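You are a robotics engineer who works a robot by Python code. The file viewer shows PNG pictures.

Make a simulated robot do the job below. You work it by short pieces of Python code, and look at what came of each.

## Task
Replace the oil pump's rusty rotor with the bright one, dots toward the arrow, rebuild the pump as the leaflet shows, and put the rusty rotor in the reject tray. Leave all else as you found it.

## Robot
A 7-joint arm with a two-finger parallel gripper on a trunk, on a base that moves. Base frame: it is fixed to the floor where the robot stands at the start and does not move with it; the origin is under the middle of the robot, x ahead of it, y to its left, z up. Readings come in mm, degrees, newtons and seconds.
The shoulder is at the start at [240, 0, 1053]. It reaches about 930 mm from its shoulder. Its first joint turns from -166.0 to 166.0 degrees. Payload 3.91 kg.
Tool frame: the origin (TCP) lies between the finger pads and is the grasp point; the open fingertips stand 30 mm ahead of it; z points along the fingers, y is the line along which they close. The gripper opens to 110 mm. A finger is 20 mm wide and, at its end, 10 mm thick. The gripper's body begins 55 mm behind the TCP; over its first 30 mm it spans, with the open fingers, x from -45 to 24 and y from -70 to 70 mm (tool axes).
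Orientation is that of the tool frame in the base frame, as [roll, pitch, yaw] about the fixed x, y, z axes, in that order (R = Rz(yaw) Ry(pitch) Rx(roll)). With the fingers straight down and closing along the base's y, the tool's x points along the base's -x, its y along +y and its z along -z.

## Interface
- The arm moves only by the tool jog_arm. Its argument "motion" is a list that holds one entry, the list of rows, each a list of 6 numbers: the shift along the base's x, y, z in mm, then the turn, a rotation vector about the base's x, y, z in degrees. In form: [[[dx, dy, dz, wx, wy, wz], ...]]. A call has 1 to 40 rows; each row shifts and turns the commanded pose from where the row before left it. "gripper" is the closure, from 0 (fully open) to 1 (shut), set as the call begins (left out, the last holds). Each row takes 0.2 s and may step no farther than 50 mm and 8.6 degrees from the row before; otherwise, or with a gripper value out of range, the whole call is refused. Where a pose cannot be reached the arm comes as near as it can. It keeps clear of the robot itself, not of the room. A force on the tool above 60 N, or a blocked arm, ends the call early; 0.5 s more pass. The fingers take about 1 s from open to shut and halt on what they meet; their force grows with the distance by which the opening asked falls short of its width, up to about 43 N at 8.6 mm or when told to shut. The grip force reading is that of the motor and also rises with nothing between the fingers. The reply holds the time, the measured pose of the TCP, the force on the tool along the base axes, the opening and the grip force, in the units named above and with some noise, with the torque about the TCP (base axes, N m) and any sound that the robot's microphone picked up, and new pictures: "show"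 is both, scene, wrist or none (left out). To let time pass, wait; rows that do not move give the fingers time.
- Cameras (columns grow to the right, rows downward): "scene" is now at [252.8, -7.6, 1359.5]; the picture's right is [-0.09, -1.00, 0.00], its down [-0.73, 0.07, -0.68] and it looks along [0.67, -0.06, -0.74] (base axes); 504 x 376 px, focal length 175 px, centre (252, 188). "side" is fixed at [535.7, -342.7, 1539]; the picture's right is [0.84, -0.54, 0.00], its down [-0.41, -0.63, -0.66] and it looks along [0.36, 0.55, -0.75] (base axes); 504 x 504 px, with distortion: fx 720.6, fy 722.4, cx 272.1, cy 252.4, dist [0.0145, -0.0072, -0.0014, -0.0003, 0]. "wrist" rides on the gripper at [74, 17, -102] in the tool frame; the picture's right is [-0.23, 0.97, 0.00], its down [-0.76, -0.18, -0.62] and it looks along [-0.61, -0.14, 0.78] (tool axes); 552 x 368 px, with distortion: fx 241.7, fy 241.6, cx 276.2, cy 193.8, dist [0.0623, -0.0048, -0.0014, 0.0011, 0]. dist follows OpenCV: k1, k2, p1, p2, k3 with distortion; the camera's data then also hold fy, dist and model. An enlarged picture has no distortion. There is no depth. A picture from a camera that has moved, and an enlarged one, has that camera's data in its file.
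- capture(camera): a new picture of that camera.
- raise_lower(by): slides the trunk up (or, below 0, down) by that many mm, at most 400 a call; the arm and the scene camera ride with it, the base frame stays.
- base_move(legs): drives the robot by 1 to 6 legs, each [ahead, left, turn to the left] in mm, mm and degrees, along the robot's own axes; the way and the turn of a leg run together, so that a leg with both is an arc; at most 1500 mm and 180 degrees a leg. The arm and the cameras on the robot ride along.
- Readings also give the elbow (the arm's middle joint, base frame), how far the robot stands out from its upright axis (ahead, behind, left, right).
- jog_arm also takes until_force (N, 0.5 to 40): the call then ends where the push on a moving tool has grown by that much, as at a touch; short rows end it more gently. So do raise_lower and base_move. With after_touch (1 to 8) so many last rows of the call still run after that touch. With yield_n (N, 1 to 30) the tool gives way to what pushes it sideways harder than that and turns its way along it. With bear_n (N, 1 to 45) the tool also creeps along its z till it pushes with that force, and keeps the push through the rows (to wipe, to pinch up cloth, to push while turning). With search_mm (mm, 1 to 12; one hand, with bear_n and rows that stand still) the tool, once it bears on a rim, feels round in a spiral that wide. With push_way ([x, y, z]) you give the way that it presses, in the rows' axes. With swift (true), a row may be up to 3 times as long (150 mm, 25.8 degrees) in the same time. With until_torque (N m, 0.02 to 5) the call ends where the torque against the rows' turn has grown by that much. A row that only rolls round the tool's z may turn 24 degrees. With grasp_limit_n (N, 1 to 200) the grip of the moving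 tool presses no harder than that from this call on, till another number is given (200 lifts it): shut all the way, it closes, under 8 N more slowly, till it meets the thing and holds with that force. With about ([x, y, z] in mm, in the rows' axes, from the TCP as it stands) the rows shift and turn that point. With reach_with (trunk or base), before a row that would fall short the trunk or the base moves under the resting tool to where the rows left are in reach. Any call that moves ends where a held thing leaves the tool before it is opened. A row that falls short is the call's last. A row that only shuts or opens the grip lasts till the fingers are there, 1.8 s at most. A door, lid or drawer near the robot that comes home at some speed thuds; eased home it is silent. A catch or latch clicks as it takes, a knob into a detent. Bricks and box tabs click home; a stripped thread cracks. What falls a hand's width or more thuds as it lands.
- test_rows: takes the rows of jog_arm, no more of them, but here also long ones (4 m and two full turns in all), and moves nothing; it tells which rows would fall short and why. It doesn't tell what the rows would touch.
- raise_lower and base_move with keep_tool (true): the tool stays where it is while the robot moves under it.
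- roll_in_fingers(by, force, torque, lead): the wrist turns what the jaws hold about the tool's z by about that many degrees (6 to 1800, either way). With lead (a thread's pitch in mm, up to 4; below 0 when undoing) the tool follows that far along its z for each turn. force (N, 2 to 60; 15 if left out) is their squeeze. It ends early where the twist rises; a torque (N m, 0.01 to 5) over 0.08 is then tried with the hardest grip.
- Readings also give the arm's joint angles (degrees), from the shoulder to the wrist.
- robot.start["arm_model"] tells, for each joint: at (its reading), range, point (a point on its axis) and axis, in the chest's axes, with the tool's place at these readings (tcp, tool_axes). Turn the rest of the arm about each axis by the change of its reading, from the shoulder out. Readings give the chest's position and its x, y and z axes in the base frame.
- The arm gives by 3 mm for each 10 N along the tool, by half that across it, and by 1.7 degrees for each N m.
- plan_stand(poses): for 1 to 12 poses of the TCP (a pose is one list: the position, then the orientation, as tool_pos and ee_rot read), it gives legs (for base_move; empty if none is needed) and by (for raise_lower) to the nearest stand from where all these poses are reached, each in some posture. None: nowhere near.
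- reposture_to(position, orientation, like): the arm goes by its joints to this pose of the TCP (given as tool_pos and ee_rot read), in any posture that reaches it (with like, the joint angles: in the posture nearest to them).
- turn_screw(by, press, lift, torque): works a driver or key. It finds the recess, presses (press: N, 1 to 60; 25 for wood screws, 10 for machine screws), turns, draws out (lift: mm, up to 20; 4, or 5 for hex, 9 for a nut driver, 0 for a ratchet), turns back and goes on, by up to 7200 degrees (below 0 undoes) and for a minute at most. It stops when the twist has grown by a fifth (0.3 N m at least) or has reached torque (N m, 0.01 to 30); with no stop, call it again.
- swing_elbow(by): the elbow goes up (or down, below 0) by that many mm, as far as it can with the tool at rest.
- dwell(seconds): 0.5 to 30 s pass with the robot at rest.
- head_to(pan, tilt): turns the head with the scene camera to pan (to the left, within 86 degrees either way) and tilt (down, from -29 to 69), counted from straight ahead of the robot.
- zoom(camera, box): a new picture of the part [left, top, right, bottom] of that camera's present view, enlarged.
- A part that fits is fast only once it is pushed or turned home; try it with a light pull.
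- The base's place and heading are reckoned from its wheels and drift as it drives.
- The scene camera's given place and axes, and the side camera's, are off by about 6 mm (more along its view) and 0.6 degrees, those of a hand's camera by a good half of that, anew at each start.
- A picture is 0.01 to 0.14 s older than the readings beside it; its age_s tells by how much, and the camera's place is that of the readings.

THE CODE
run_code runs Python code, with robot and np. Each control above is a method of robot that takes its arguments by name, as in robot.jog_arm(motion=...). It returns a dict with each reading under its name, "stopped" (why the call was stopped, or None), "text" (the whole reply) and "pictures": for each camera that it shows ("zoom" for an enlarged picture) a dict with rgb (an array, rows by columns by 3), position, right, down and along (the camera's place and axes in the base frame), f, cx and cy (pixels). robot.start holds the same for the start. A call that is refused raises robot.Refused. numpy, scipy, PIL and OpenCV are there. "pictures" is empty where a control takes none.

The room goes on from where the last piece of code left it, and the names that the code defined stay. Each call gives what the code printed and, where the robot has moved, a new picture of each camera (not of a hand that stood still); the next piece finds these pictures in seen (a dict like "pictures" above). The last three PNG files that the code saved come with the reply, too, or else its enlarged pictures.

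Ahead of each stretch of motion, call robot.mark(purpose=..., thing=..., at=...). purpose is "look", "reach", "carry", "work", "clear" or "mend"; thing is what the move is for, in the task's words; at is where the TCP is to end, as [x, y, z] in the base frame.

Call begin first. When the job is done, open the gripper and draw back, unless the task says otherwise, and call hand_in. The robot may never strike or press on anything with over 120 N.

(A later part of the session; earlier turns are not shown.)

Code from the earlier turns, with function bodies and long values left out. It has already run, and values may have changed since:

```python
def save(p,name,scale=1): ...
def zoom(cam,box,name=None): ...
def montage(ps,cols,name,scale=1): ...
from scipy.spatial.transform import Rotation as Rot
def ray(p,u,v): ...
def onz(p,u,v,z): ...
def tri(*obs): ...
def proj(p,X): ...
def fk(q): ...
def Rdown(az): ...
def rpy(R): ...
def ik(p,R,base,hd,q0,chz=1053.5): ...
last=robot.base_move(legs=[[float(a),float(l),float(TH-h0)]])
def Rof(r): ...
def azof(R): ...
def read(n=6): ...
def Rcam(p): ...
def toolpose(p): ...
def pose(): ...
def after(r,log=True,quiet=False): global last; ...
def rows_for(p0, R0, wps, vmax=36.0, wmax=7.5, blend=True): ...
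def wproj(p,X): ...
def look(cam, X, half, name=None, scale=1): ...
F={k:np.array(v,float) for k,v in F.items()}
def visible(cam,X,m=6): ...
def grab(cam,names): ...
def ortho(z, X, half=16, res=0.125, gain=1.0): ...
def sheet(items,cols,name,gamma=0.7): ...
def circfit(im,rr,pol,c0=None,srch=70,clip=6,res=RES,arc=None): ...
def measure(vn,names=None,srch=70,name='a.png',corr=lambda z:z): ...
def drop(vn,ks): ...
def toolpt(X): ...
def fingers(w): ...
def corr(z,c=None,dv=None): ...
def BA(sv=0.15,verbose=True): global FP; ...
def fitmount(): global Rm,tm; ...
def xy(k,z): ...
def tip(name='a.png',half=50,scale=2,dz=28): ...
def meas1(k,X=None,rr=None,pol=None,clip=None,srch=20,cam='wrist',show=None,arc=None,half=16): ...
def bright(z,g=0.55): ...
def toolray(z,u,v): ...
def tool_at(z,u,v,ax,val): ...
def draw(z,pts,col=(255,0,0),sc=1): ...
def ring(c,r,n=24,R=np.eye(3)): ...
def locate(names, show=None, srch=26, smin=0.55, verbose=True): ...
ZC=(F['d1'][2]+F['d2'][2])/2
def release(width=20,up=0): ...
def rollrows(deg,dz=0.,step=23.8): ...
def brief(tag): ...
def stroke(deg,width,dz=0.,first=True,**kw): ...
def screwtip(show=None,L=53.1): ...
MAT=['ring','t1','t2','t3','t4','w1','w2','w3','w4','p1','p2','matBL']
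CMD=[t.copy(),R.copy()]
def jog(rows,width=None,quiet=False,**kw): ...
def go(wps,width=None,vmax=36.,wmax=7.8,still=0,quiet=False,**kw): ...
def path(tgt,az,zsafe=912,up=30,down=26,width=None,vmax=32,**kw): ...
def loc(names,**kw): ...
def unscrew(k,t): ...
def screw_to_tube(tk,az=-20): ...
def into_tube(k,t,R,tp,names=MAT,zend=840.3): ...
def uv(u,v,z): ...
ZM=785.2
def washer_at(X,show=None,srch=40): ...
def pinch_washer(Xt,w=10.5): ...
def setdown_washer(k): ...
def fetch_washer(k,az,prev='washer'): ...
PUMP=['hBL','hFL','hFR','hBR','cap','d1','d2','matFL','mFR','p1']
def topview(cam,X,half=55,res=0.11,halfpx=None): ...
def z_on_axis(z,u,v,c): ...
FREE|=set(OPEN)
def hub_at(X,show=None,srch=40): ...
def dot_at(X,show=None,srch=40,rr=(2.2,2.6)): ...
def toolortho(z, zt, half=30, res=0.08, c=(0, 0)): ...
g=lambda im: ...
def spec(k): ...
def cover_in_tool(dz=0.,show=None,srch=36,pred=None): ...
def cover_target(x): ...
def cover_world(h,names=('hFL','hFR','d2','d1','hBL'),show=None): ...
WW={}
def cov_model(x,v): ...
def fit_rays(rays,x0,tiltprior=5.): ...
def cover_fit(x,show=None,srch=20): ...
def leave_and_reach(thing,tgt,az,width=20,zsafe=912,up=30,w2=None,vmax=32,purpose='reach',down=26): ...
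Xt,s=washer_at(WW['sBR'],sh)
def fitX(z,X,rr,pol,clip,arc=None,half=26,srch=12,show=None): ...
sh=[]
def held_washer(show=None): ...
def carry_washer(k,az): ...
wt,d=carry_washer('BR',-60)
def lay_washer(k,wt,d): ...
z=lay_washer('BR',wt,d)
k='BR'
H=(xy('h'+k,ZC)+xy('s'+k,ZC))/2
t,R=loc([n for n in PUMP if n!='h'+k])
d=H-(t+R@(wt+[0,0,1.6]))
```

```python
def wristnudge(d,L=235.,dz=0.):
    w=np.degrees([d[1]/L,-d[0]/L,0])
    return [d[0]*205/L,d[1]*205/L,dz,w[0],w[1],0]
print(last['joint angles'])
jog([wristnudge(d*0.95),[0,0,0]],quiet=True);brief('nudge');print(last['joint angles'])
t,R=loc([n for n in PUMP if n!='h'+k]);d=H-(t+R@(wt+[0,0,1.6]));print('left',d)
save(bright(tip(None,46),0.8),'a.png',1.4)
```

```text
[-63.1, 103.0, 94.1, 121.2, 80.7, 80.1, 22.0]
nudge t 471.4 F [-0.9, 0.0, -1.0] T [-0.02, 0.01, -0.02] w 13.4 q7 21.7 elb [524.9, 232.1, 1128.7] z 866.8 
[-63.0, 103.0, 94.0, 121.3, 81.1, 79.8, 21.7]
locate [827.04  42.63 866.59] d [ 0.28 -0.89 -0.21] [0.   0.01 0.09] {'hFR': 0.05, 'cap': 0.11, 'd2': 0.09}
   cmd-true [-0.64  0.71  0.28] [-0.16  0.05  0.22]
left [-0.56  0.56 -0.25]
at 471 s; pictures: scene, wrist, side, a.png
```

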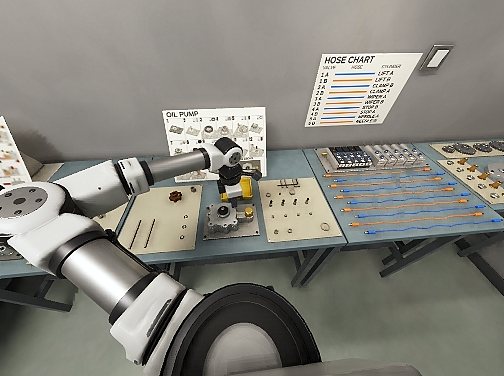

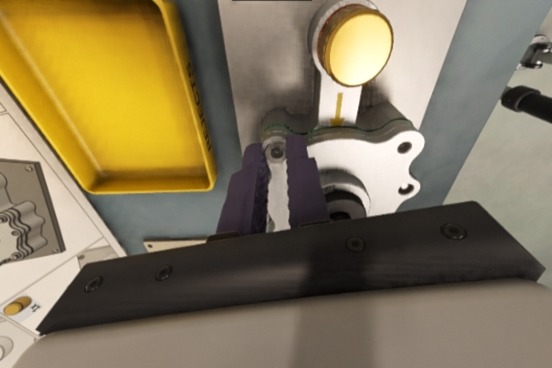

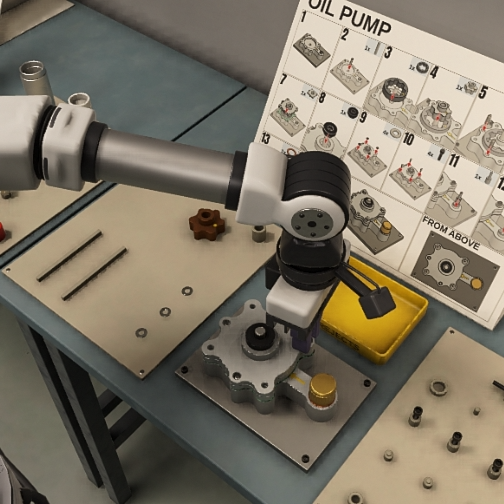

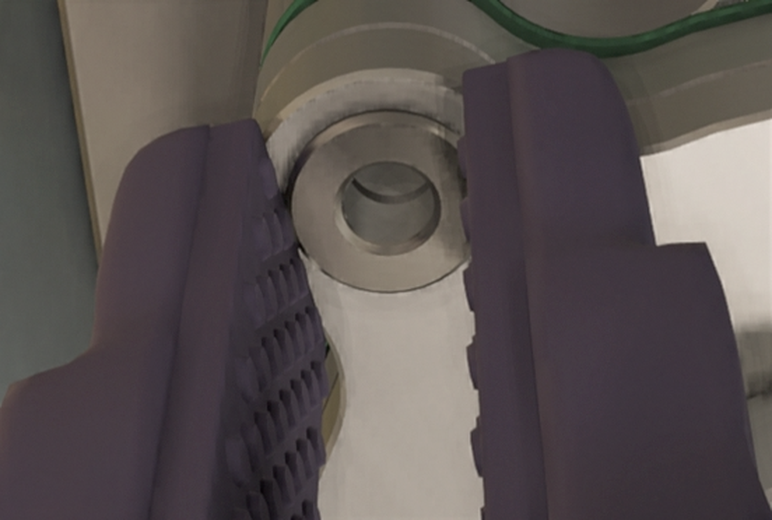

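```python
WOFF={}
def check_washer(k,show=None):
    Xp,Xt,s,z=meas1('w'+k,xy('h'+k,ZC+1.6),(6.9,7.1),0,3,cam='side',srch=20,show=show)
    WOFF[k]=Xp-xy('h'+k,ZC+1.6);print('washer',k,'off',WOFF[k],round(s,2))
def get_washer(src,prev):
    leave_and_reach(('washer','washer'),np.r_[WW[src][:2],ZM+30+7],-25,width=24,zsafe=897 if prev in('BL','FL') else 905,up=22)
    sh=[];check_washer(prev,sh)
    Xt,s=washer_at(WW[src],sh);print(Xt,s);assert s>0.7 and np.hypot(*Xt[:2])<4.5
    pinch_washer(Xt);assert 12.8<last['gripper_width']<15
    wt,s=held_washer(sh);print(wt,s);sheet(sh,4,'c.png')
    return wt
def lay_washer(k,wt,az):
    robot.mark(purpose='carry',thing='washer',at=xy('h'+k,866.3).tolist())
    H=(xy('h'+k,ZC)+xy('s'+k,ZC))/2
    path(H+[0,0,37]-Rdown(az)@[wt[0],wt[1],0],az,zsafe=897 if k in('BL','FL') else 905,up=22,down=16,vmax=28)
    assert 12.8<last['gripper_width']<15
    names=[n for n in PUMP if n!='h'+k]
    sh=[];t,R=loc(names,show=sh);sheet(sh,7,'b.png')
    d=H-(t+R@(wt+[0,0,1.6]));print('to go',d)
    jog([[d[0]*0.7,d[1]*0.7,min(0,d[2]+2.5)]]+[[0,0,-1]]*7,until_force=2.5,quiet=True);brief('touch');assert last['stopped']
    for i in range(3):
        t,R=loc(names);d=H-(t+R@(wt+[0,0,1.6]));print('left',d)
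        if np.hypot(*d[:2])<0.9 or i==2: break
        jog([wristnudge(d*0.7),[0,0,0]],quiet=True)
    save(bright(tip(None,46),0.8),'a.png',1.2)
FREE-={'hBR'}
wt=get_washer('sBL','BR')
lay_washer('BL',wt,-25)
```

```text
t 474.7 pos [758.99 216.22 822.28] az -25.3 z [-0.  0. -1.] F [0.5, -0.1, 0.1] T [-0.01, -0.02, -0.03] w 24.3 g 0.1 q7 15.0 stop: None
   > joints allow a turn about the tool's z of: [150.0, -190.0]
washer BR off [ 0.59 -0.62  0.  ] 0.87
[-0.24 -1.05 36.09] 0.99999996590464
t 476.2 pos [759.77 218.37 816.61] az -25.4 z [-0.  0. -1.] F [-0.5, 0.2, 0.4] T [-0.01, -0.01, -0.01] w 24.3 g 0.0 q7 15.1 stop: stopped in row 5: the force on the tool changed by as much as was asked; the commanded pose now lies on the row's line, as far along as the tool got
   > joints allow a turn about the tool's z of: [150.0, -190.0]
   > stopped in row 5: the force on the tool changed by as much as was asked; the commanded pose now lies on the row's line, as far along as the tool got
t 476.9 pos [759.77 218.38 816.62] az -25.4 z [-0.  0. -1.] F [0.5, 0.5, 0.3] T [0.04, 0.01, 0.01] w 14.0 g 15.7 q7 15.1 stop: None
   > mean force: [0.09, 0.06, -0.13]
   > joints allow a turn about the tool's z of: [150.0, -190.0]
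[-0.    0.14 28.7 ] 0.9999998482032374
t 479.2 pos [799.13 118.3  872.67] az -24.8 z [ 0. -0. -1.] F [-0.3, 0.2, 0.4] T [0.03, -0.01, 0.01] w 14.0 g 16.0 q7 -0.4 stop: None
   > joints allow a turn about the tool's z of: [170.0, -170.0]
locate [798.8  117.87 872.47] d [-0.33 -0.43 -0.2 ] [ 0. -0.  0.] {'hFL': 0.03, 'hFR': 0.06, 'd2': 0.09}
   cmd-true [ 1.91 -0.28  0.57] [ 0.19  0.04 -0.22]
to go [ 1.89 -0.18 -6.13]
touch t 480.8 F [-0.8, 0.5, -0.3] T [0.03, 0.0, -0.01] w 14.0 q7 -0.7 elb [466.4, 236.3, 1140.5] z 866.3 stopped in row 6: the force on the tool changed by as much as was asked; the commanded pose now lies on the row's line, as far along as the tool got
locate [800.68 117.04 866.47] d [-0.47 -1.7   0.19] [0.02 0.01 0.05] {'hFL': 0.07, 'hFR': 0.06, 'd2': 0.0}
   cmd-true [ 0.47  1.7  -0.19] [-0.02 -0.01 -0.05]
left [ 0.06  0.62 -0.14]
at 481 s; pictures: scene, wrist, side, c.png, b.png, a.png
```

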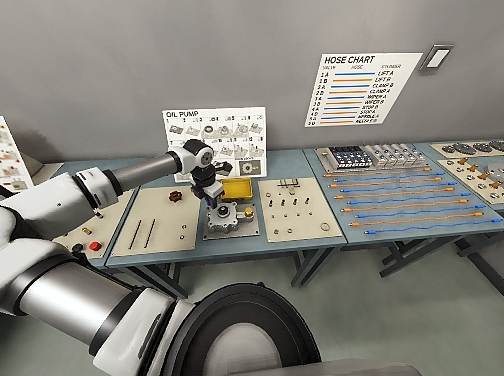

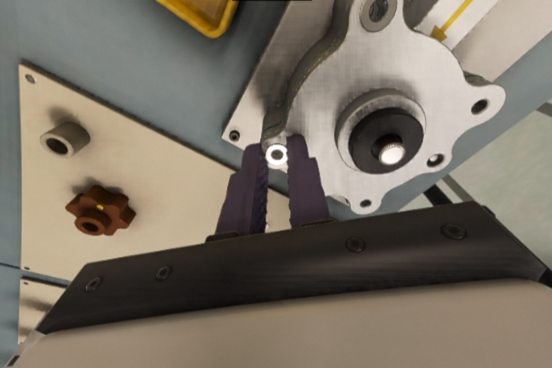

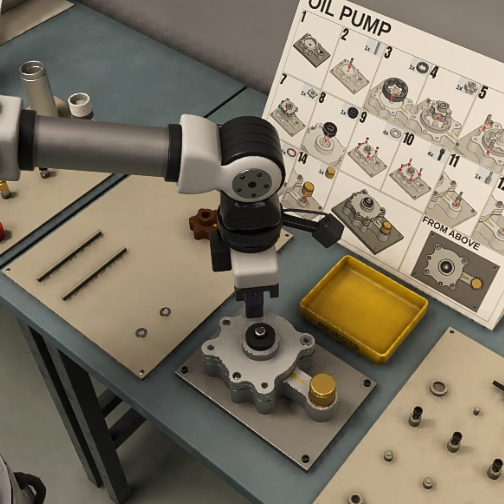

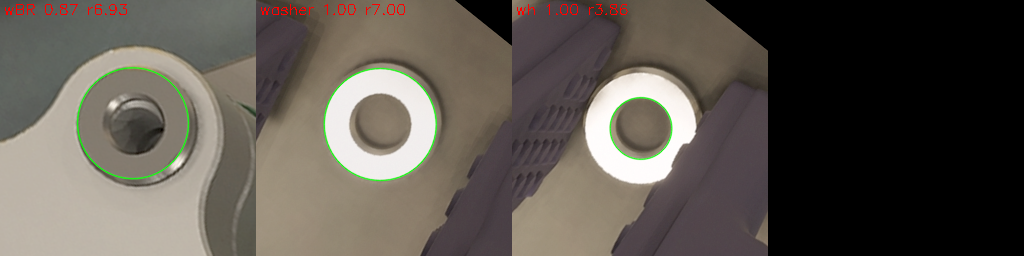

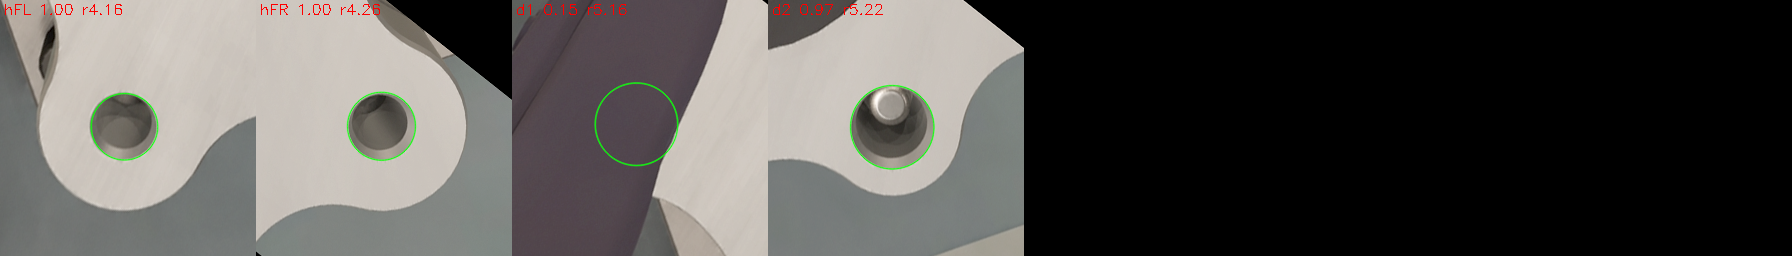

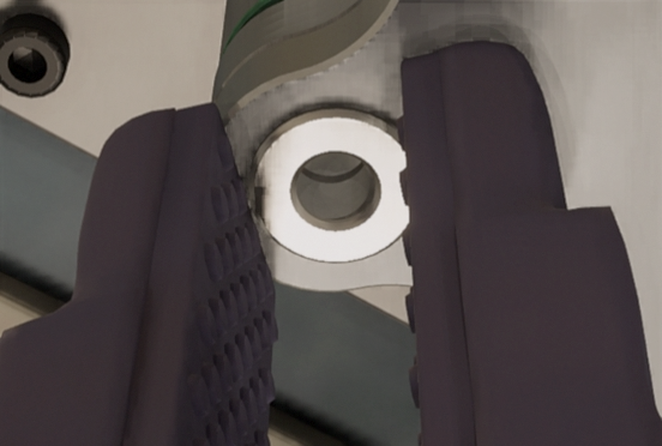

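```python
_spec4=spec
def spec(k):
    if k in('wBL','wFL','wFR','wBR'): return (6.9,7.1),0,3
    return _spec4(k)
_cw=check_washer
def check_washer(k,show=None):
    _cw(k,show);F['w'+k]=xy('h'+k,ZC+1.6)+WOFF[k];FREE.add('w'+k);FREE.discard('h'+k)
    if 'w'+k not in PUMP: PUMP.append('w'+k)
F['wBR']=xy('hBR',ZC+1.6)+WOFF['BR'];FREE.add('wBR');PUMP.append('wBR')
wt=get_washer('sFR','BL')
lay_washer('FR',wt,-50)
```

```text
t 483.5 pos [719.9  201.02 821.59] az -24.9 z [-0. -0. -1.] F [0.0, 0.3, 0.4] T [-0.01, 0.04, -0.02] w 24.2 g 0.0 q7 13.0 stop: None
   > joints allow a turn about the tool's z of: [160.0, -180.0]
washer BL off [ 0.16 -0.5   0.  ] 0.88
[-2.54 -1.56 35.38] 0.9999999816306501
t 485.1 pos [719.41 204.36 815.09] az -24.9 z [ 0. -0. -1.] F [-0.2, 0.5, 1.7] T [0.03, 0.04, 0.03] w 24.2 g 0.0 q7 13.5 stop: stopped in row 6: the force on the tool changed by as much as was asked; the commanded pose now lies on the row's line, as far along as the tool got
   > joints allow a turn about the tool's z of: [150.0, -180.0]
   > stopped in row 6: the force on the tool changed by as much as was asked; the commanded pose now lies on the row's line, as far along as the tool got
t 486.1 pos [717.38 204.34 816.4 ] az -24.8 z [ 0. -0. -1.] F [0.4, 0.3, -0.4] T [0.0, -0.01, 0.02] w 13.2 g 14.6 q7 13.6 stop: None
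   > mean force: [-0.08, 0.09, 0.02]
   > joints allow a turn about the tool's z of: [150.0, -180.0]
[ 2.12  0.12 28.7 ] 0.9999998982536606
t 488.9 pos [750.81  19.49 873.62] az -50.1 z [ 0. -0. -1.] F [-0.3, 0.1, -0.3] T [0.04, 0.0, -0.01] w 13.2 g 14.6 q7 6.9 stop: None
   > joints allow a turn about the tool's z of: [160.0, -140.0]
locate [752.2   18.91 872.27] d [ 1.39 -0.58 -1.35] [-0.01 -0.02 -0.03] {'cap': 0.19, 'd2': 0.14, 'wBR': 0.07, 'wBL': 0.11}
   cmd-true [2.17 0.04 0.77] [0.03 0.22 0.14]
to go [ 2.06  0.06 -5.94]
touch t 490.9 F [-0.2, -0.4, 1.0] T [0.01, 0.0, -0.03] w 13.2 q7 6.6 elb [471.9, 232.7, 1155.5] z 866.9 stopped in row 7: the force on the tool changed by as much as was asked; the commanded pose now lies on the row's line, as far along as the tool got
locate [753.53  18.66 866.87] d [ 0.42  0.48 -0.  ] [ 0.02 -0.06  0.07] {'cap': 0.12, 'd2': 0.18, 'wBR': 0.06, 'wBL': 0.06}
   cmd-true [-0.42 -0.48  0.  ] [-0.02  0.06 -0.07]
left [ 0.68  0.3  -0.54]
at 491 s; pictures: scene, wrist, side, c.png, b.png, a.png
```

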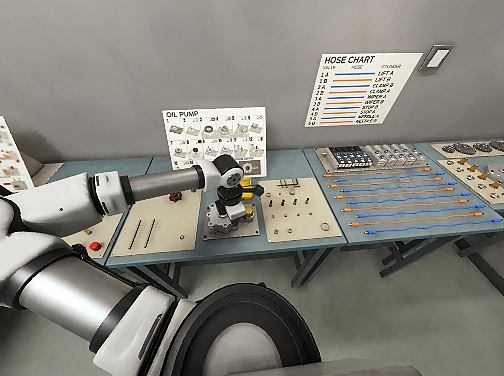

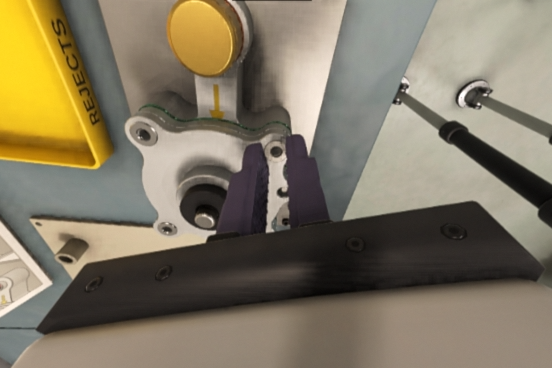

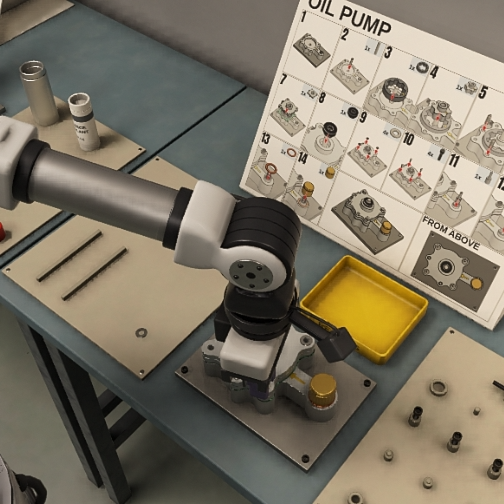

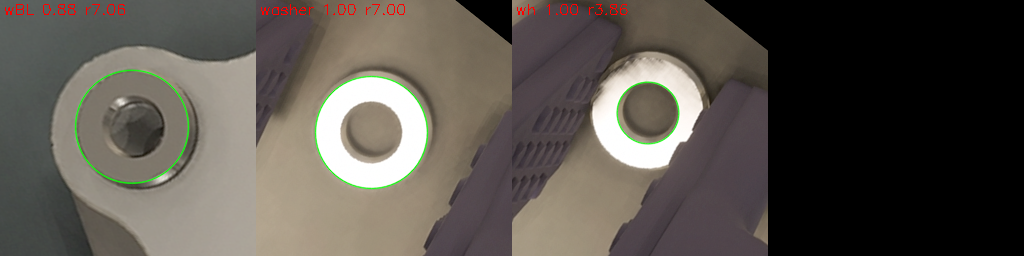

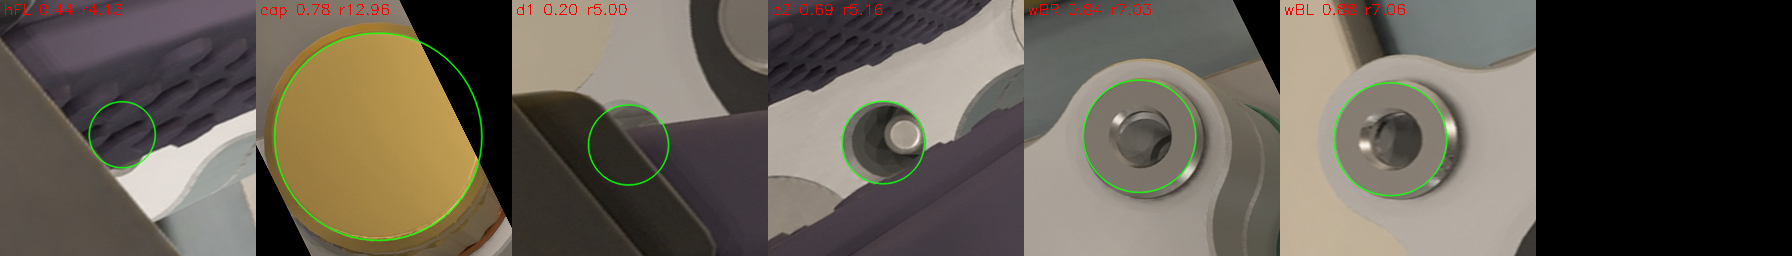

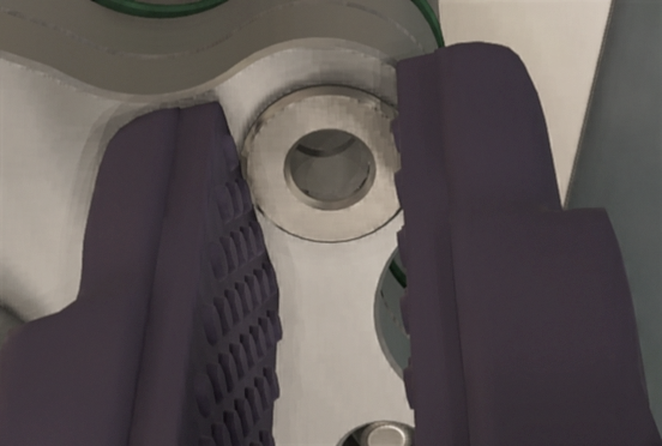

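```python
wt=get_washer('sFL','FR')
lay_washer('FL',wt,-33)
```

```text
t 494.2 pos [678.15 189.7  821.9 ] az -25.0 z [-0.  0. -1.] F [0.3, 0.4, -0.5] T [-0.03, 0.0, -0.01] w 24.5 g 0.1 q7 12.8 stop: None
   > joints allow a turn about the tool's z of: [160.0, -180.0]
washer FR off [-0.66 -0.5   0.  ] 0.94
[-0.4  -0.92 35.7 ] 0.999999990704179
t 495.7 pos [679.27 189.66 815.3 ] az -25.0 z [-0.  0. -1.] F [-0.4, -0.6, 0.2] T [-0.03, 0.01, -0.02] w 24.5 g 0.0 q7 12.8 stop: stopped in row 5: the force on the tool changed by as much as was asked; the commanded pose now lies on the row's line, as far along as the tool got
   > joints allow a turn about the tool's z of: [160.0, -180.0]
   > stopped in row 5: the force on the tool changed by as much as was asked; the commanded pose now lies on the row's line, as far along as the tool got
t 496.6 pos [679.27 189.68 815.41] az -25.0 z [-0.  0. -1.] F [0.2, 0.4, 0.5] T [0.0, 0.01, -0.02] w 13.2 g 13.3 q7 12.8 stop: None
   > mean force: [-0.06, -0.19, 0.17]
   > joints allow a turn about the tool's z of: [160.0, -180.0]
[ 0.12  0.12 28.7 ] 0.9999999233340294
t 498.8 pos [729.81  92.58 873.43] az -32.8 z [-0.  0. -1.] F [0.0, 0.2, -0.5] T [0.0, -0.02, 0.01] w 13.2 g 13.2 q7 3.7 stop: None
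   > joints allow a turn about the tool's z of: [170.0, -70.0]
locate [730.38  92.53 873.63] d [ 0.57 -0.06  0.2 ] [ 0.    0.   -0.02] {'d1': 0.05, 'd2': 0.02, 'wBL': 0.06}
   cmd-true [-1.22  0.12 -0.59] [-0.02 -0.05 -0.23]
to go [-1.19  0.1  -7.3 ]
touch t 500.4 F [-0.3, -0.3, 0.9] T [0.02, 0.01, 0.04] w 13.2 q7 3.4 elb [406.0, 235.6, 1155.7] z 866.4 stopped in row 6: the force on the tool changed by as much as was asked; the commanded pose now lies on the row's line, as far along as the tool got
locate [729.2   92.37 866.9 ] d [ 2.17 -0.54  0.47] [-0.01 -0.01 -0.02] {'d1': 0.04, 'd2': 0.03, 'wBL': 0.05}
   cmd-true [-2.17  0.54 -0.47] [0.01 0.01 0.02]
left [ 0.01  0.29 -0.57]
at 500 s; pictures: scene, wrist, side, c.png, b.png, a.png
```

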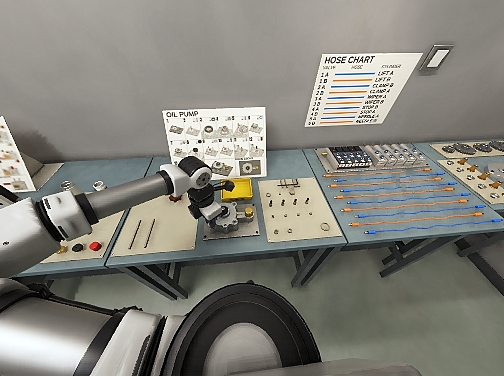

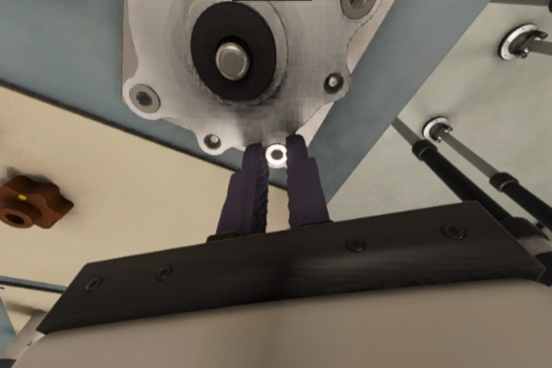

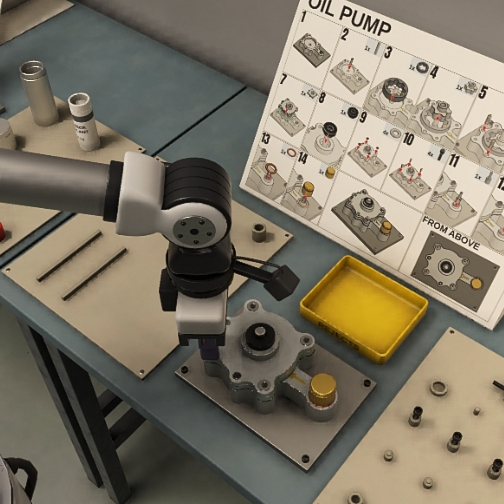

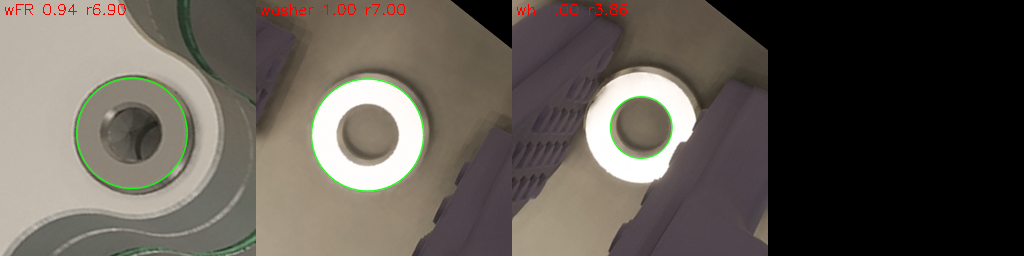

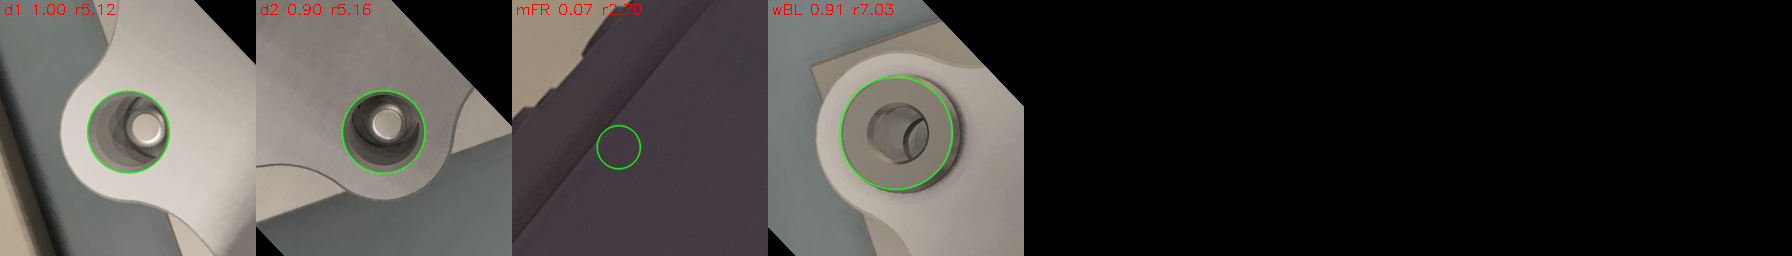

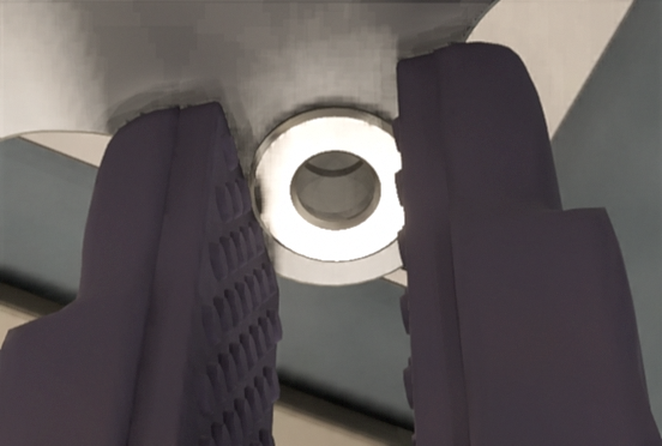

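```python
def head_at(X,show=None,srch=36):
    t,R=pose();c=np.radians(azof(R)-12.9+180);a=np.degrees(np.arctan2(-np.cos(c),-np.sin(c)))
    Xp,Xt,s,z=meas1('head',X,(4.85,5.0),1,6,srch=srch,show=show,arc=(a-100,a+100));return Xp,Xt,s
sh=[];obs=[]
for cam,a0 in(('side',-143),('scene',-90)):
    Xp,Xt,s,z=meas1('head',xy('t1',812.5),(4.85,5.0),1,6,srch=16,show=sh,cam=cam,arc=(a0-100,a0+100));obs.append((corr(z),*proj(corr(z),Xp)));print(cam,Xp-xy('t1',812.5),s)
print(tri(*obs),F['t1'])
leave_and_reach(('washer','cover screw'),xy('t1',842),-20,width=24,zsafe=905,up=22,down=30)
check_washer('FL',sh)
t,R=loc(MAT,show=sh)
Xp,Xt,s=head_at(xy('t1',812.5),sh);print('head',Xt,s,R.T@(xy('t1',812.5)-t))
sheet(sh,7,'a.png')
```

```text
side [ 0.91 -0.09  0.  ] 0.9972107871019973
scene [ 1.31 -0.5   0.  ] 0.9970326839474567
(array([891.09, -89.42, 813.84]), [0.0, 0.0]) [890.83 -88.86 797.17]
t 504.0 pos [888.41 -89.07 843.62] az -20.4 z [ 0.    0.01 -1.  ] F [-1.8, -0.6, -0.7] T [0.0, -0.01, -0.04] w 24.4 g 0.0 q7 -33.1 stop: None
   > joints allow a turn about the tool's z of: [200.0, -140.0]
washer FL off [-0.16  0.    0.  ] 0.92
locate [889.   -88.94 843.16] d [ 0.58  0.13 -0.46] [ 0.   -0.02  0.04] {'ring': 0.09, 'w1': 0.18, 'w2': 0.06, 'w3': 0.05, 'p2': 0.08, 'matBL': 0.07}
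   cmd-true [ 1.84  0.07 -1.16] [-0.26  0.05  0.32]
head [ 1.44 -0.43 31.12] 0.9992457383938785 [ 1.72 -0.56 30.66]
at 504 s; pictures: scene, wrist, side, a.png
```

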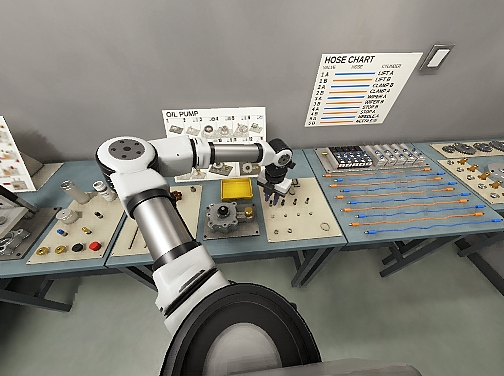

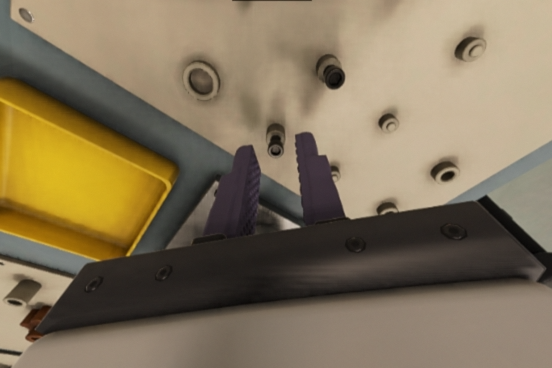

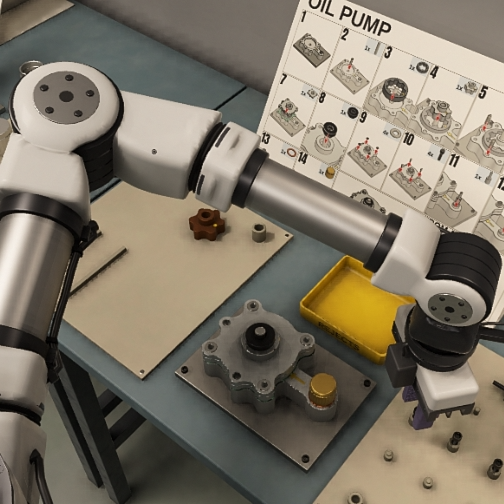

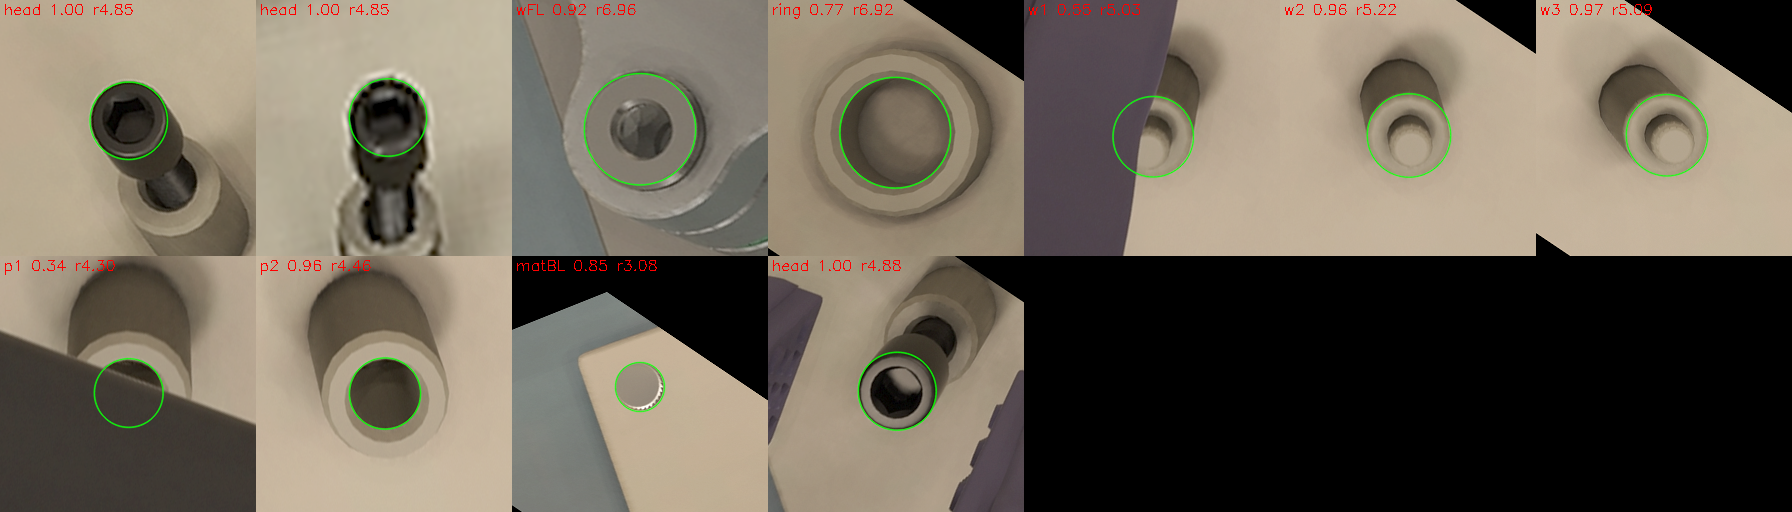

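```python
ZH=813.5
def take_screw(t,R,show=None,tk='t1'):
    tr,Rr=pose()
    Xp,Xt,s=head_at(np.r_[F[tk][:2]+(tr-t)[:2],ZH+(tr-t)[2]],show);print('head',Xt,s);assert s>0.7
    d=R@np.array([Xt[0]*0.85,Xt[1]*0.85,Xt[2]-26.3])
    rv=Rot.from_matrix(Rdown(azof(CMD[1]))@CMD[1].T).as_rotvec(degrees=True)
    jog([np.r_[d,rv]],quiet=True)
    jog([[0,0,0],[0,0,0]],width=0,quiet=True);brief('grip');assert 7<last['gripper_width']<10
    t,R=loc(MAT);L=t[2]-(ZH-27.3);print('tip length',L)
    return L
def screw_over(k,az,L):
    robot.mark(purpose='carry',thing='cover screw',at=xy('s'+k,873).tolist())
    jog([[0,0,3],[0,0,6],[0,0,8]],until_force=10,quiet=True);assert not last['stopped']
    tp,s=screwtip(L=L-0.5);print('tip',tp,s)
    W=F['w'+k]
    path(np.r_[W[:2],ZC+1.6+L+7]-Rdown(az)@[tp[0],tp[1],0],az,zsafe=930,up=25,down=18,vmax=30)
    sh=[];tp,s=screwtip(sh,L=L-0.5)
    t,R=loc([n for n in PUMP if n!='w'+k],show=sh);sheet(sh,7,'b.png')
    d=W-(t+R@(tp+[0,0,0.5]));print('tip',tp,s,'to washer',d,'tool z',R[:,2])
    save(bright(tip(None,46,dz=50),0.7),'a.png',1.4)
    return tp,d
L=take_screw(t,R)
tp,d=screw_over('FL',-33,L)
```

```text
head [ 2.28 -0.25 29.66] 0.9990972133322534
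grip t 505.8 F [-0.2, 0.5, 1.2] T [0.03, 0.06, 0.0] w 8.0 q7 -33.0 elb [656.5, 167.0, 1132.1] z 840.4 
locate [891.53 -88.95 839.54] d [-0.93  1.01 -0.91] [0.03 0.01 0.08] {'ring': 0.05, 'w1': 0.1, 'w2': 0.18, 'w3': 0.01, 'p2': 0.03, 'matBL': 0.03}
   cmd-true [-0.63 -0.45  0.26] [-0.18  0.1   0.3 ]
tip length 53.33833745679635
tip [ 1.37  1.72 52.83] 0.6580710682954555
t 510.0 pos [728.6   97.18 898.69] az -33.4 z [-0. -0. -1.] F [0.4, 0.3, 1.0] T [0.01, 0.0, 0.04] w 8.0 g 42.7 q7 4.3 stop: None
   > joints allow a turn about the tool's z of: [170.0, -140.0]
locate [730.11  95.72 897.92] d [ 1.51 -1.46 -0.77] [-0.01 -0.01 -0.  ] {'d1': 0.05, 'd2': 0.02, 'wBL': 0.04}
   cmd-true [-1.34 -0.84  0.05] [ 0.11 -0.12  0.42]
tip [-0.19  0.84 52.84] 0.9174515513174547 to washer [-0.39 -2.33 -6.95] tool z [-0. -0. -1.]
at 510 s; pictures: scene, wrist, side, b.png, a.png
```

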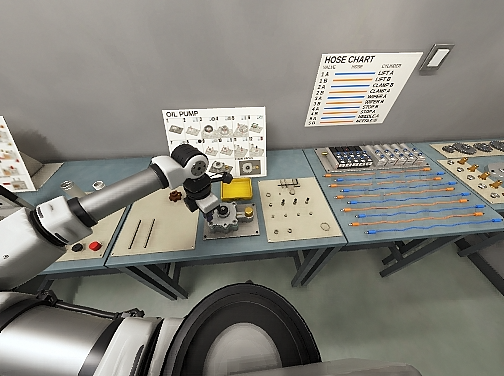

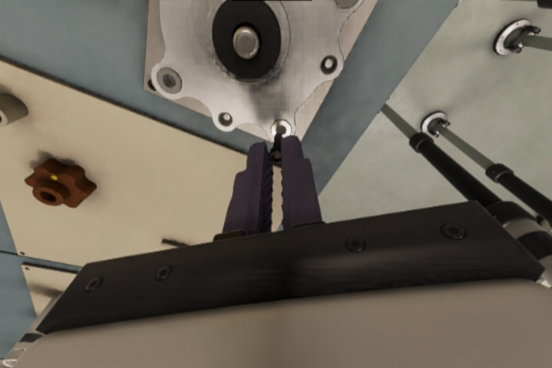

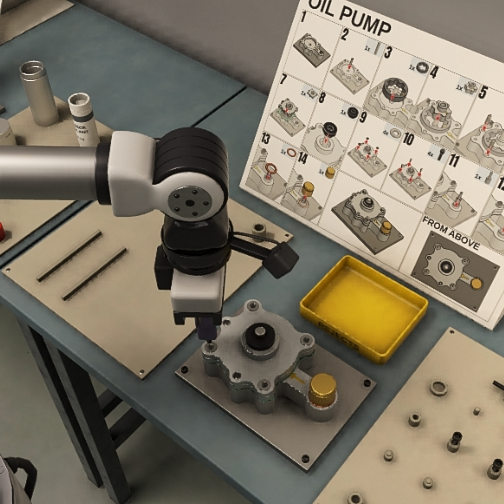

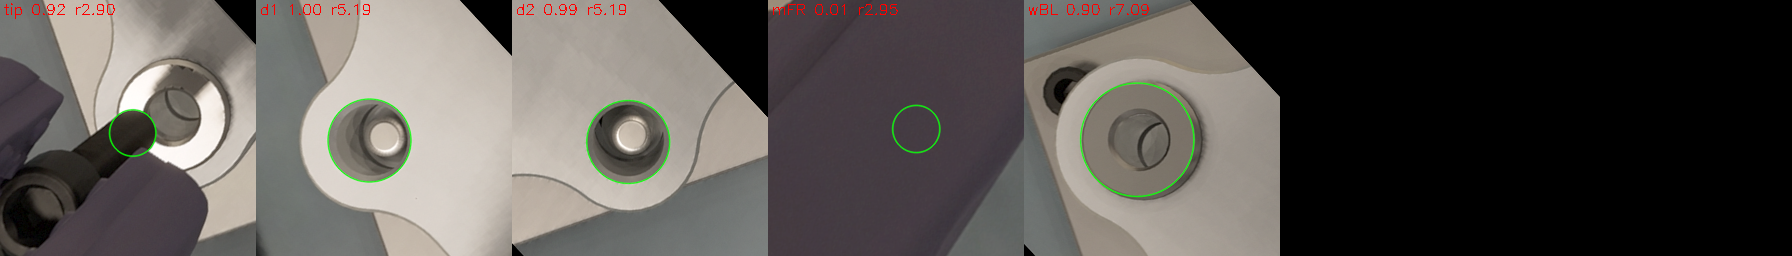

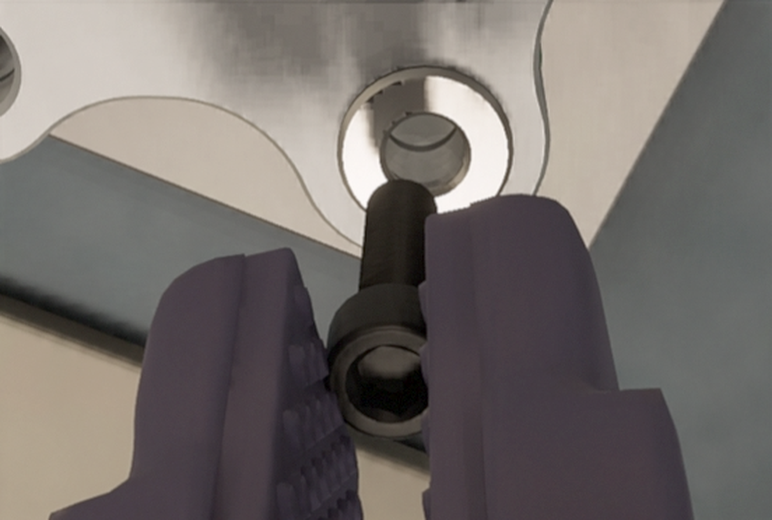

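```python
def feed_screw(k,tp,d,L):
    W=F['w'+k];names=[n for n in PUMP if n!='w'+k]
    jog([[d[0]*0.85,d[1]*0.85,(d[2]+2)*0.6],[0,0,(d[2]+2)*0.4]],quiet=True)
    for i in range(3):
        t,R=loc(names);d=W-(t+R@(tp+[0,0,0.5]));print('to washer',d)
        if np.hypot(*d[:2])<1.0 or i==2: break
        jog([wristnudge(d*0.75,L=258.),[0,0,0]],quiet=True)
    e=F['s'+k][:2]-W[:2]
    jog([[d[0]*0.5,d[1]*0.5,-1],[0,0,-1.3],[0,0,-1.3],[e[0]*0.5,e[1]*0.5,-1.3],[e[0]*0.5,e[1]*0.5,-1.5]]+[[0,0,-3]]*3+[[0,0,-1.5]]*7,until_force=5,quiet=True);brief('feed')
    t,R=loc(names);print('tip z',t[2]-L,'head off',(t+R@[tp[0],tp[1]*0.2,30]-F['s'+k])[:2])
    save(bright(tip(None,46,dz=35),0.7),'a.png',1.4)
    return t,R
t,R=feed_screw('FL',tp,d,L)
```

```text
locate [729.34  92.73 892.41] d [ 0.83 -1.55 -0.56] [-0.02 -0.   -0.03] {'d1': 0.02, 'd2': 0.04, 'wBL': 0.04}
   cmd-true [0.43 1.   0.56] [ 0.19 -0.08  0.36]
to washer [ 0.33  0.72 -1.44]
feed t 513.8 F [-3.5, -0.4, 0.3] T [-0.03, 0.08, 0.01] w 8.0 q7 3.1 elb [403.6, 244.2, 1109.1] z 872.0 stopped in row 13: the force on the tool changed by as much as was asked; the commanded pose now lies on the row's line, as far along as the tool got
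locate [729.56  92.2  872.75] d [ 0.29 -1.17  0.71] [-0.01  0.01 -0.04] {'d1': 0.05, 'd2': 0.03, 'wBL': 0.09}
   cmd-true [-0.29  1.17 -0.71] [ 0.01 -0.01  0.04]
tip z 819.4089829045818 head off [-0.09 -0.23]
at 514 s; pictures: scene, wrist, side, a.png
```

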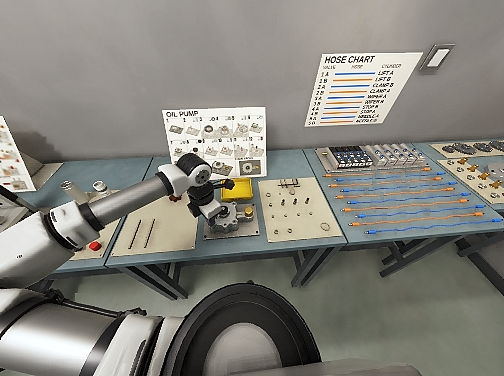

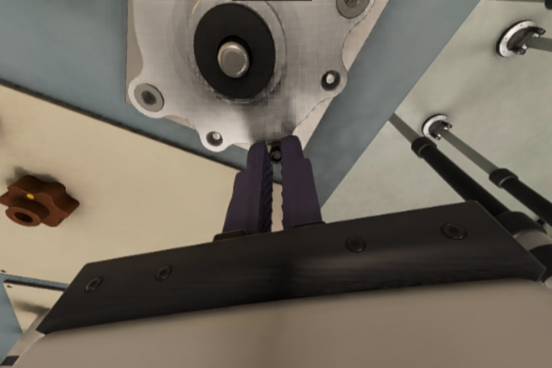

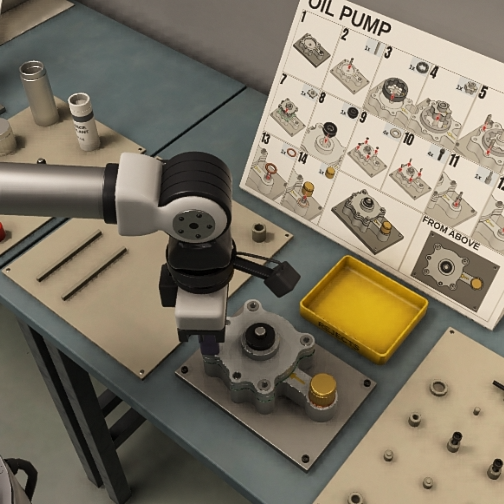

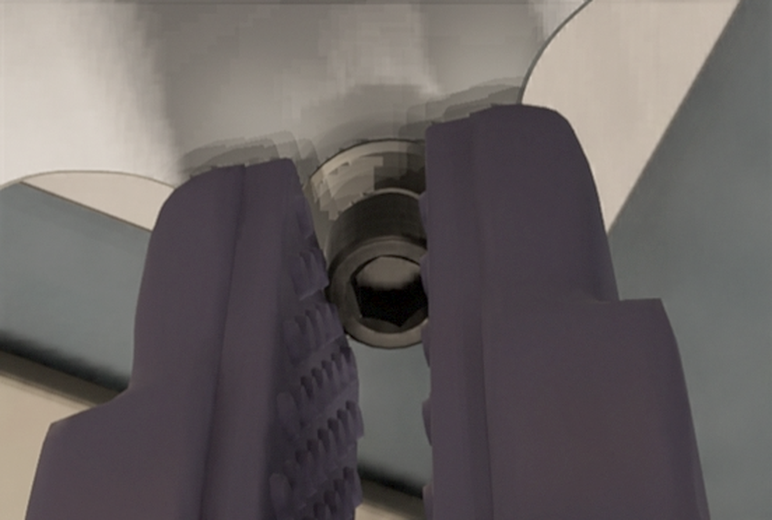

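```python
def tstroke(deg,push=0.,first=True,tq=0.12,lat=(0,0)):
    rows=([[0,0,0]] if first else [])+([[lat[0],lat[1],-push]] if push else [])+rollrows(-deg)
    jog(rows,width=0,quiet=True,until_torque=tq);brief('in %d'%deg)
    return bool(last['stopped'])
def back(deg,dz=0.):
    jog([[0,0,0]]+rollrows(deg)+([[0,0,dz]] if dz else []),width=18,quiet=True);brief('back')
def head_height(k,names=None,show=None):
    # height of the head's top edge above where it was found, taking it to stand on the hole's axis
    t,R=locate([n for n in PUMP if n in FREE and n!='w'+k],verbose=False);tr,Rr=pose()
    Xp,Xt,s=head_at(np.r_[F['s'+k][:2]+(tr-t)[:2],tr[2]-26.3],show,srch=24)
    p=robot.capture(camera='wrist')['pictures']['wrist'];C=Rr.T@(corr(dict(p,cam='wrist'))['position']-tr)
    o=t+R@C;d=R@(Xt-C);u=(F['s'+k][:2]-o[:2])@d[:2]/(d[:2]@d[:2]);X=o+u*d
    print('head above seat %.2f'%(X[2]-F['s'+k][2]),'side',(X-F['s'+k])[:2],'tcp',t,'s %.2f'%s)
    return X[2]-F['s'+k][2],t
robot.mark(purpose='work',thing='cover screw',at=xy('sFL',869).tolist())
h0,_=head_height('FL')
tstroke(141-last['joint angles'][6],push=1.2,first=False,lat=(-0.5,0.1))
back(282)
tstroke(282,push=0.8)
sh=[];h1,_=head_height('FL',show=sh)
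save(bright(tip(None,46,dz=35),0.7),'a.png',1.4)
```

```text
head above seat 4.07 side [-0.15 -0.14] tcp [729.56  92.2  872.75] s 0.42
in 137 t 516.0 F [-1.2, -3.3, 3.3] T [-0.01, 0.02, 0.0] w 8.0 q7 140.0 elb [401.4, 249.8, 1075.1] z 872.7 
back t 520.0 F [-0.3, 0.3, 0.7] T [-0.02, -0.01, -0.01] w 18.1 q7 -141.0 elb [401.4, 242.3, 1132.7] z 870.7 
in 282 t 523.6 F [-2.2, -1.8, -0.1] T [0.0, 0.06, -0.03] w 8.4 q7 140.2 elb [400.9, 251.2, 1073.3] z 871.0 
head above seat 3.03 side [0.01 0.09] tcp [728.87  92.27 870.7 ] s 0.55
at 524 s; pictures: scene, wrist, side, a.png
```

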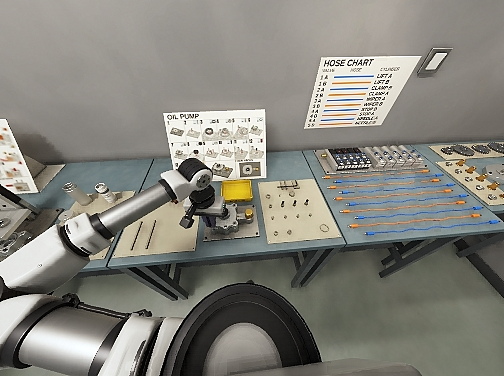

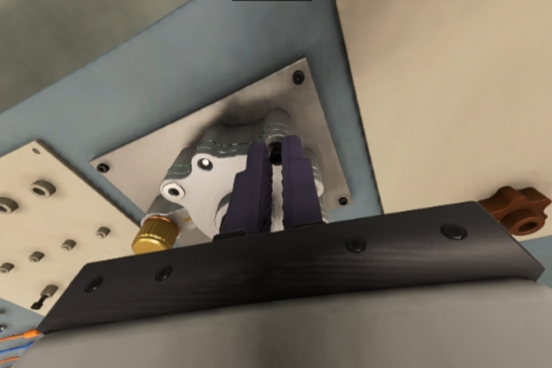

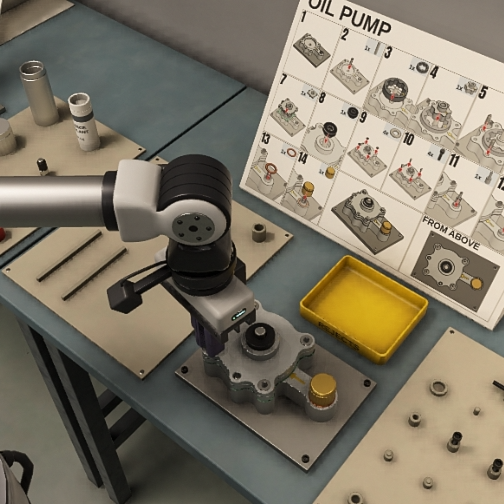

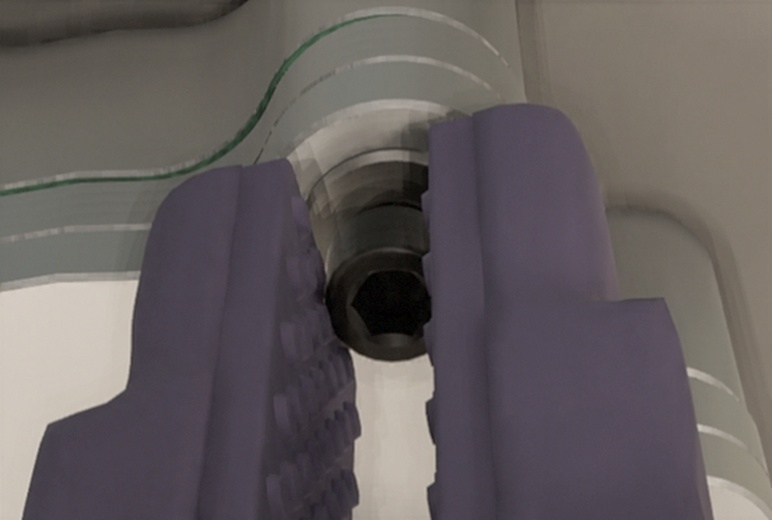

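```python
for i in range(5):
    back(282,dz=-0.4 if i<4 else 0)
    if tstroke(282): break
print(last['text'].split('\n')[-1])
h,t=head_height('FL')
save(bright(tip(None,46,dz=35),0.7),'a.png',1.4)
```

```text
back t 527.3 F [0.2, -0.6, 0.6] T [0.02, -0.01, 0.0] w 17.3 q7 -141.4 elb [401.5, 246.5, 1129.5] z 870.2 
in 282 t 531.0 F [-3.4, -3.7, 0.6] T [-0.08, 0.17, 0.0] w 8.6 q7 140.6 elb [402.8, 249.6, 1068.1] z 868.8 
back t 535.0 F [0.1, 0.2, -0.7] T [0.01, -0.05, -0.01] w 17.7 q7 -140.1 elb [407.5, 232.9, 1160.7] z 870.9 
in 282 t 538.9 F [-0.6, -4.1, -0.7] T [-0.01, 0.06, -0.01] w 8.3 q7 140.7 elb [401.9, 248.4, 1081.3] z 870.2 
back t 542.5 F [0.3, 0.5, 0.2] T [-0.01, -0.02, 0.01] w 18.3 q7 -140.1 elb [409.1, 233.5, 1163.3] z 869.3 
in 282 t 546.2 F [-1.8, -4.1, -0.6] T [-0.08, 0.1, -0.02] w 8.3 q7 140.6 elb [399.8, 248.4, 1081.5] z 869.3 
back t 550.5 F [-0.5, -0.9, 0.6] T [-0.04, 0.0, -0.01] w 18.2 q7 -140.2 elb [406.3, 237.8, 1153.9] z 869.5 
in 282 t 555.1 F [-0.4, 0.0, -0.1] T [-0.01, -0.05, -0.02] w 8.3 q7 80.6 elb [402.3, 251.0, 1086.2] z 868.7 stopped in row 12: the torque grew by the amount asked; the commanded pose is now the measured one
stopped in row 12: the torque grew by the amount asked; the commanded pose is now the measured one
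head above seat 0.15 side [ 0.08 -0.06] tcp [729.87  93.38 868.74] s 0.51
at 555 s; pictures: scene, wrist, side, a.png
```

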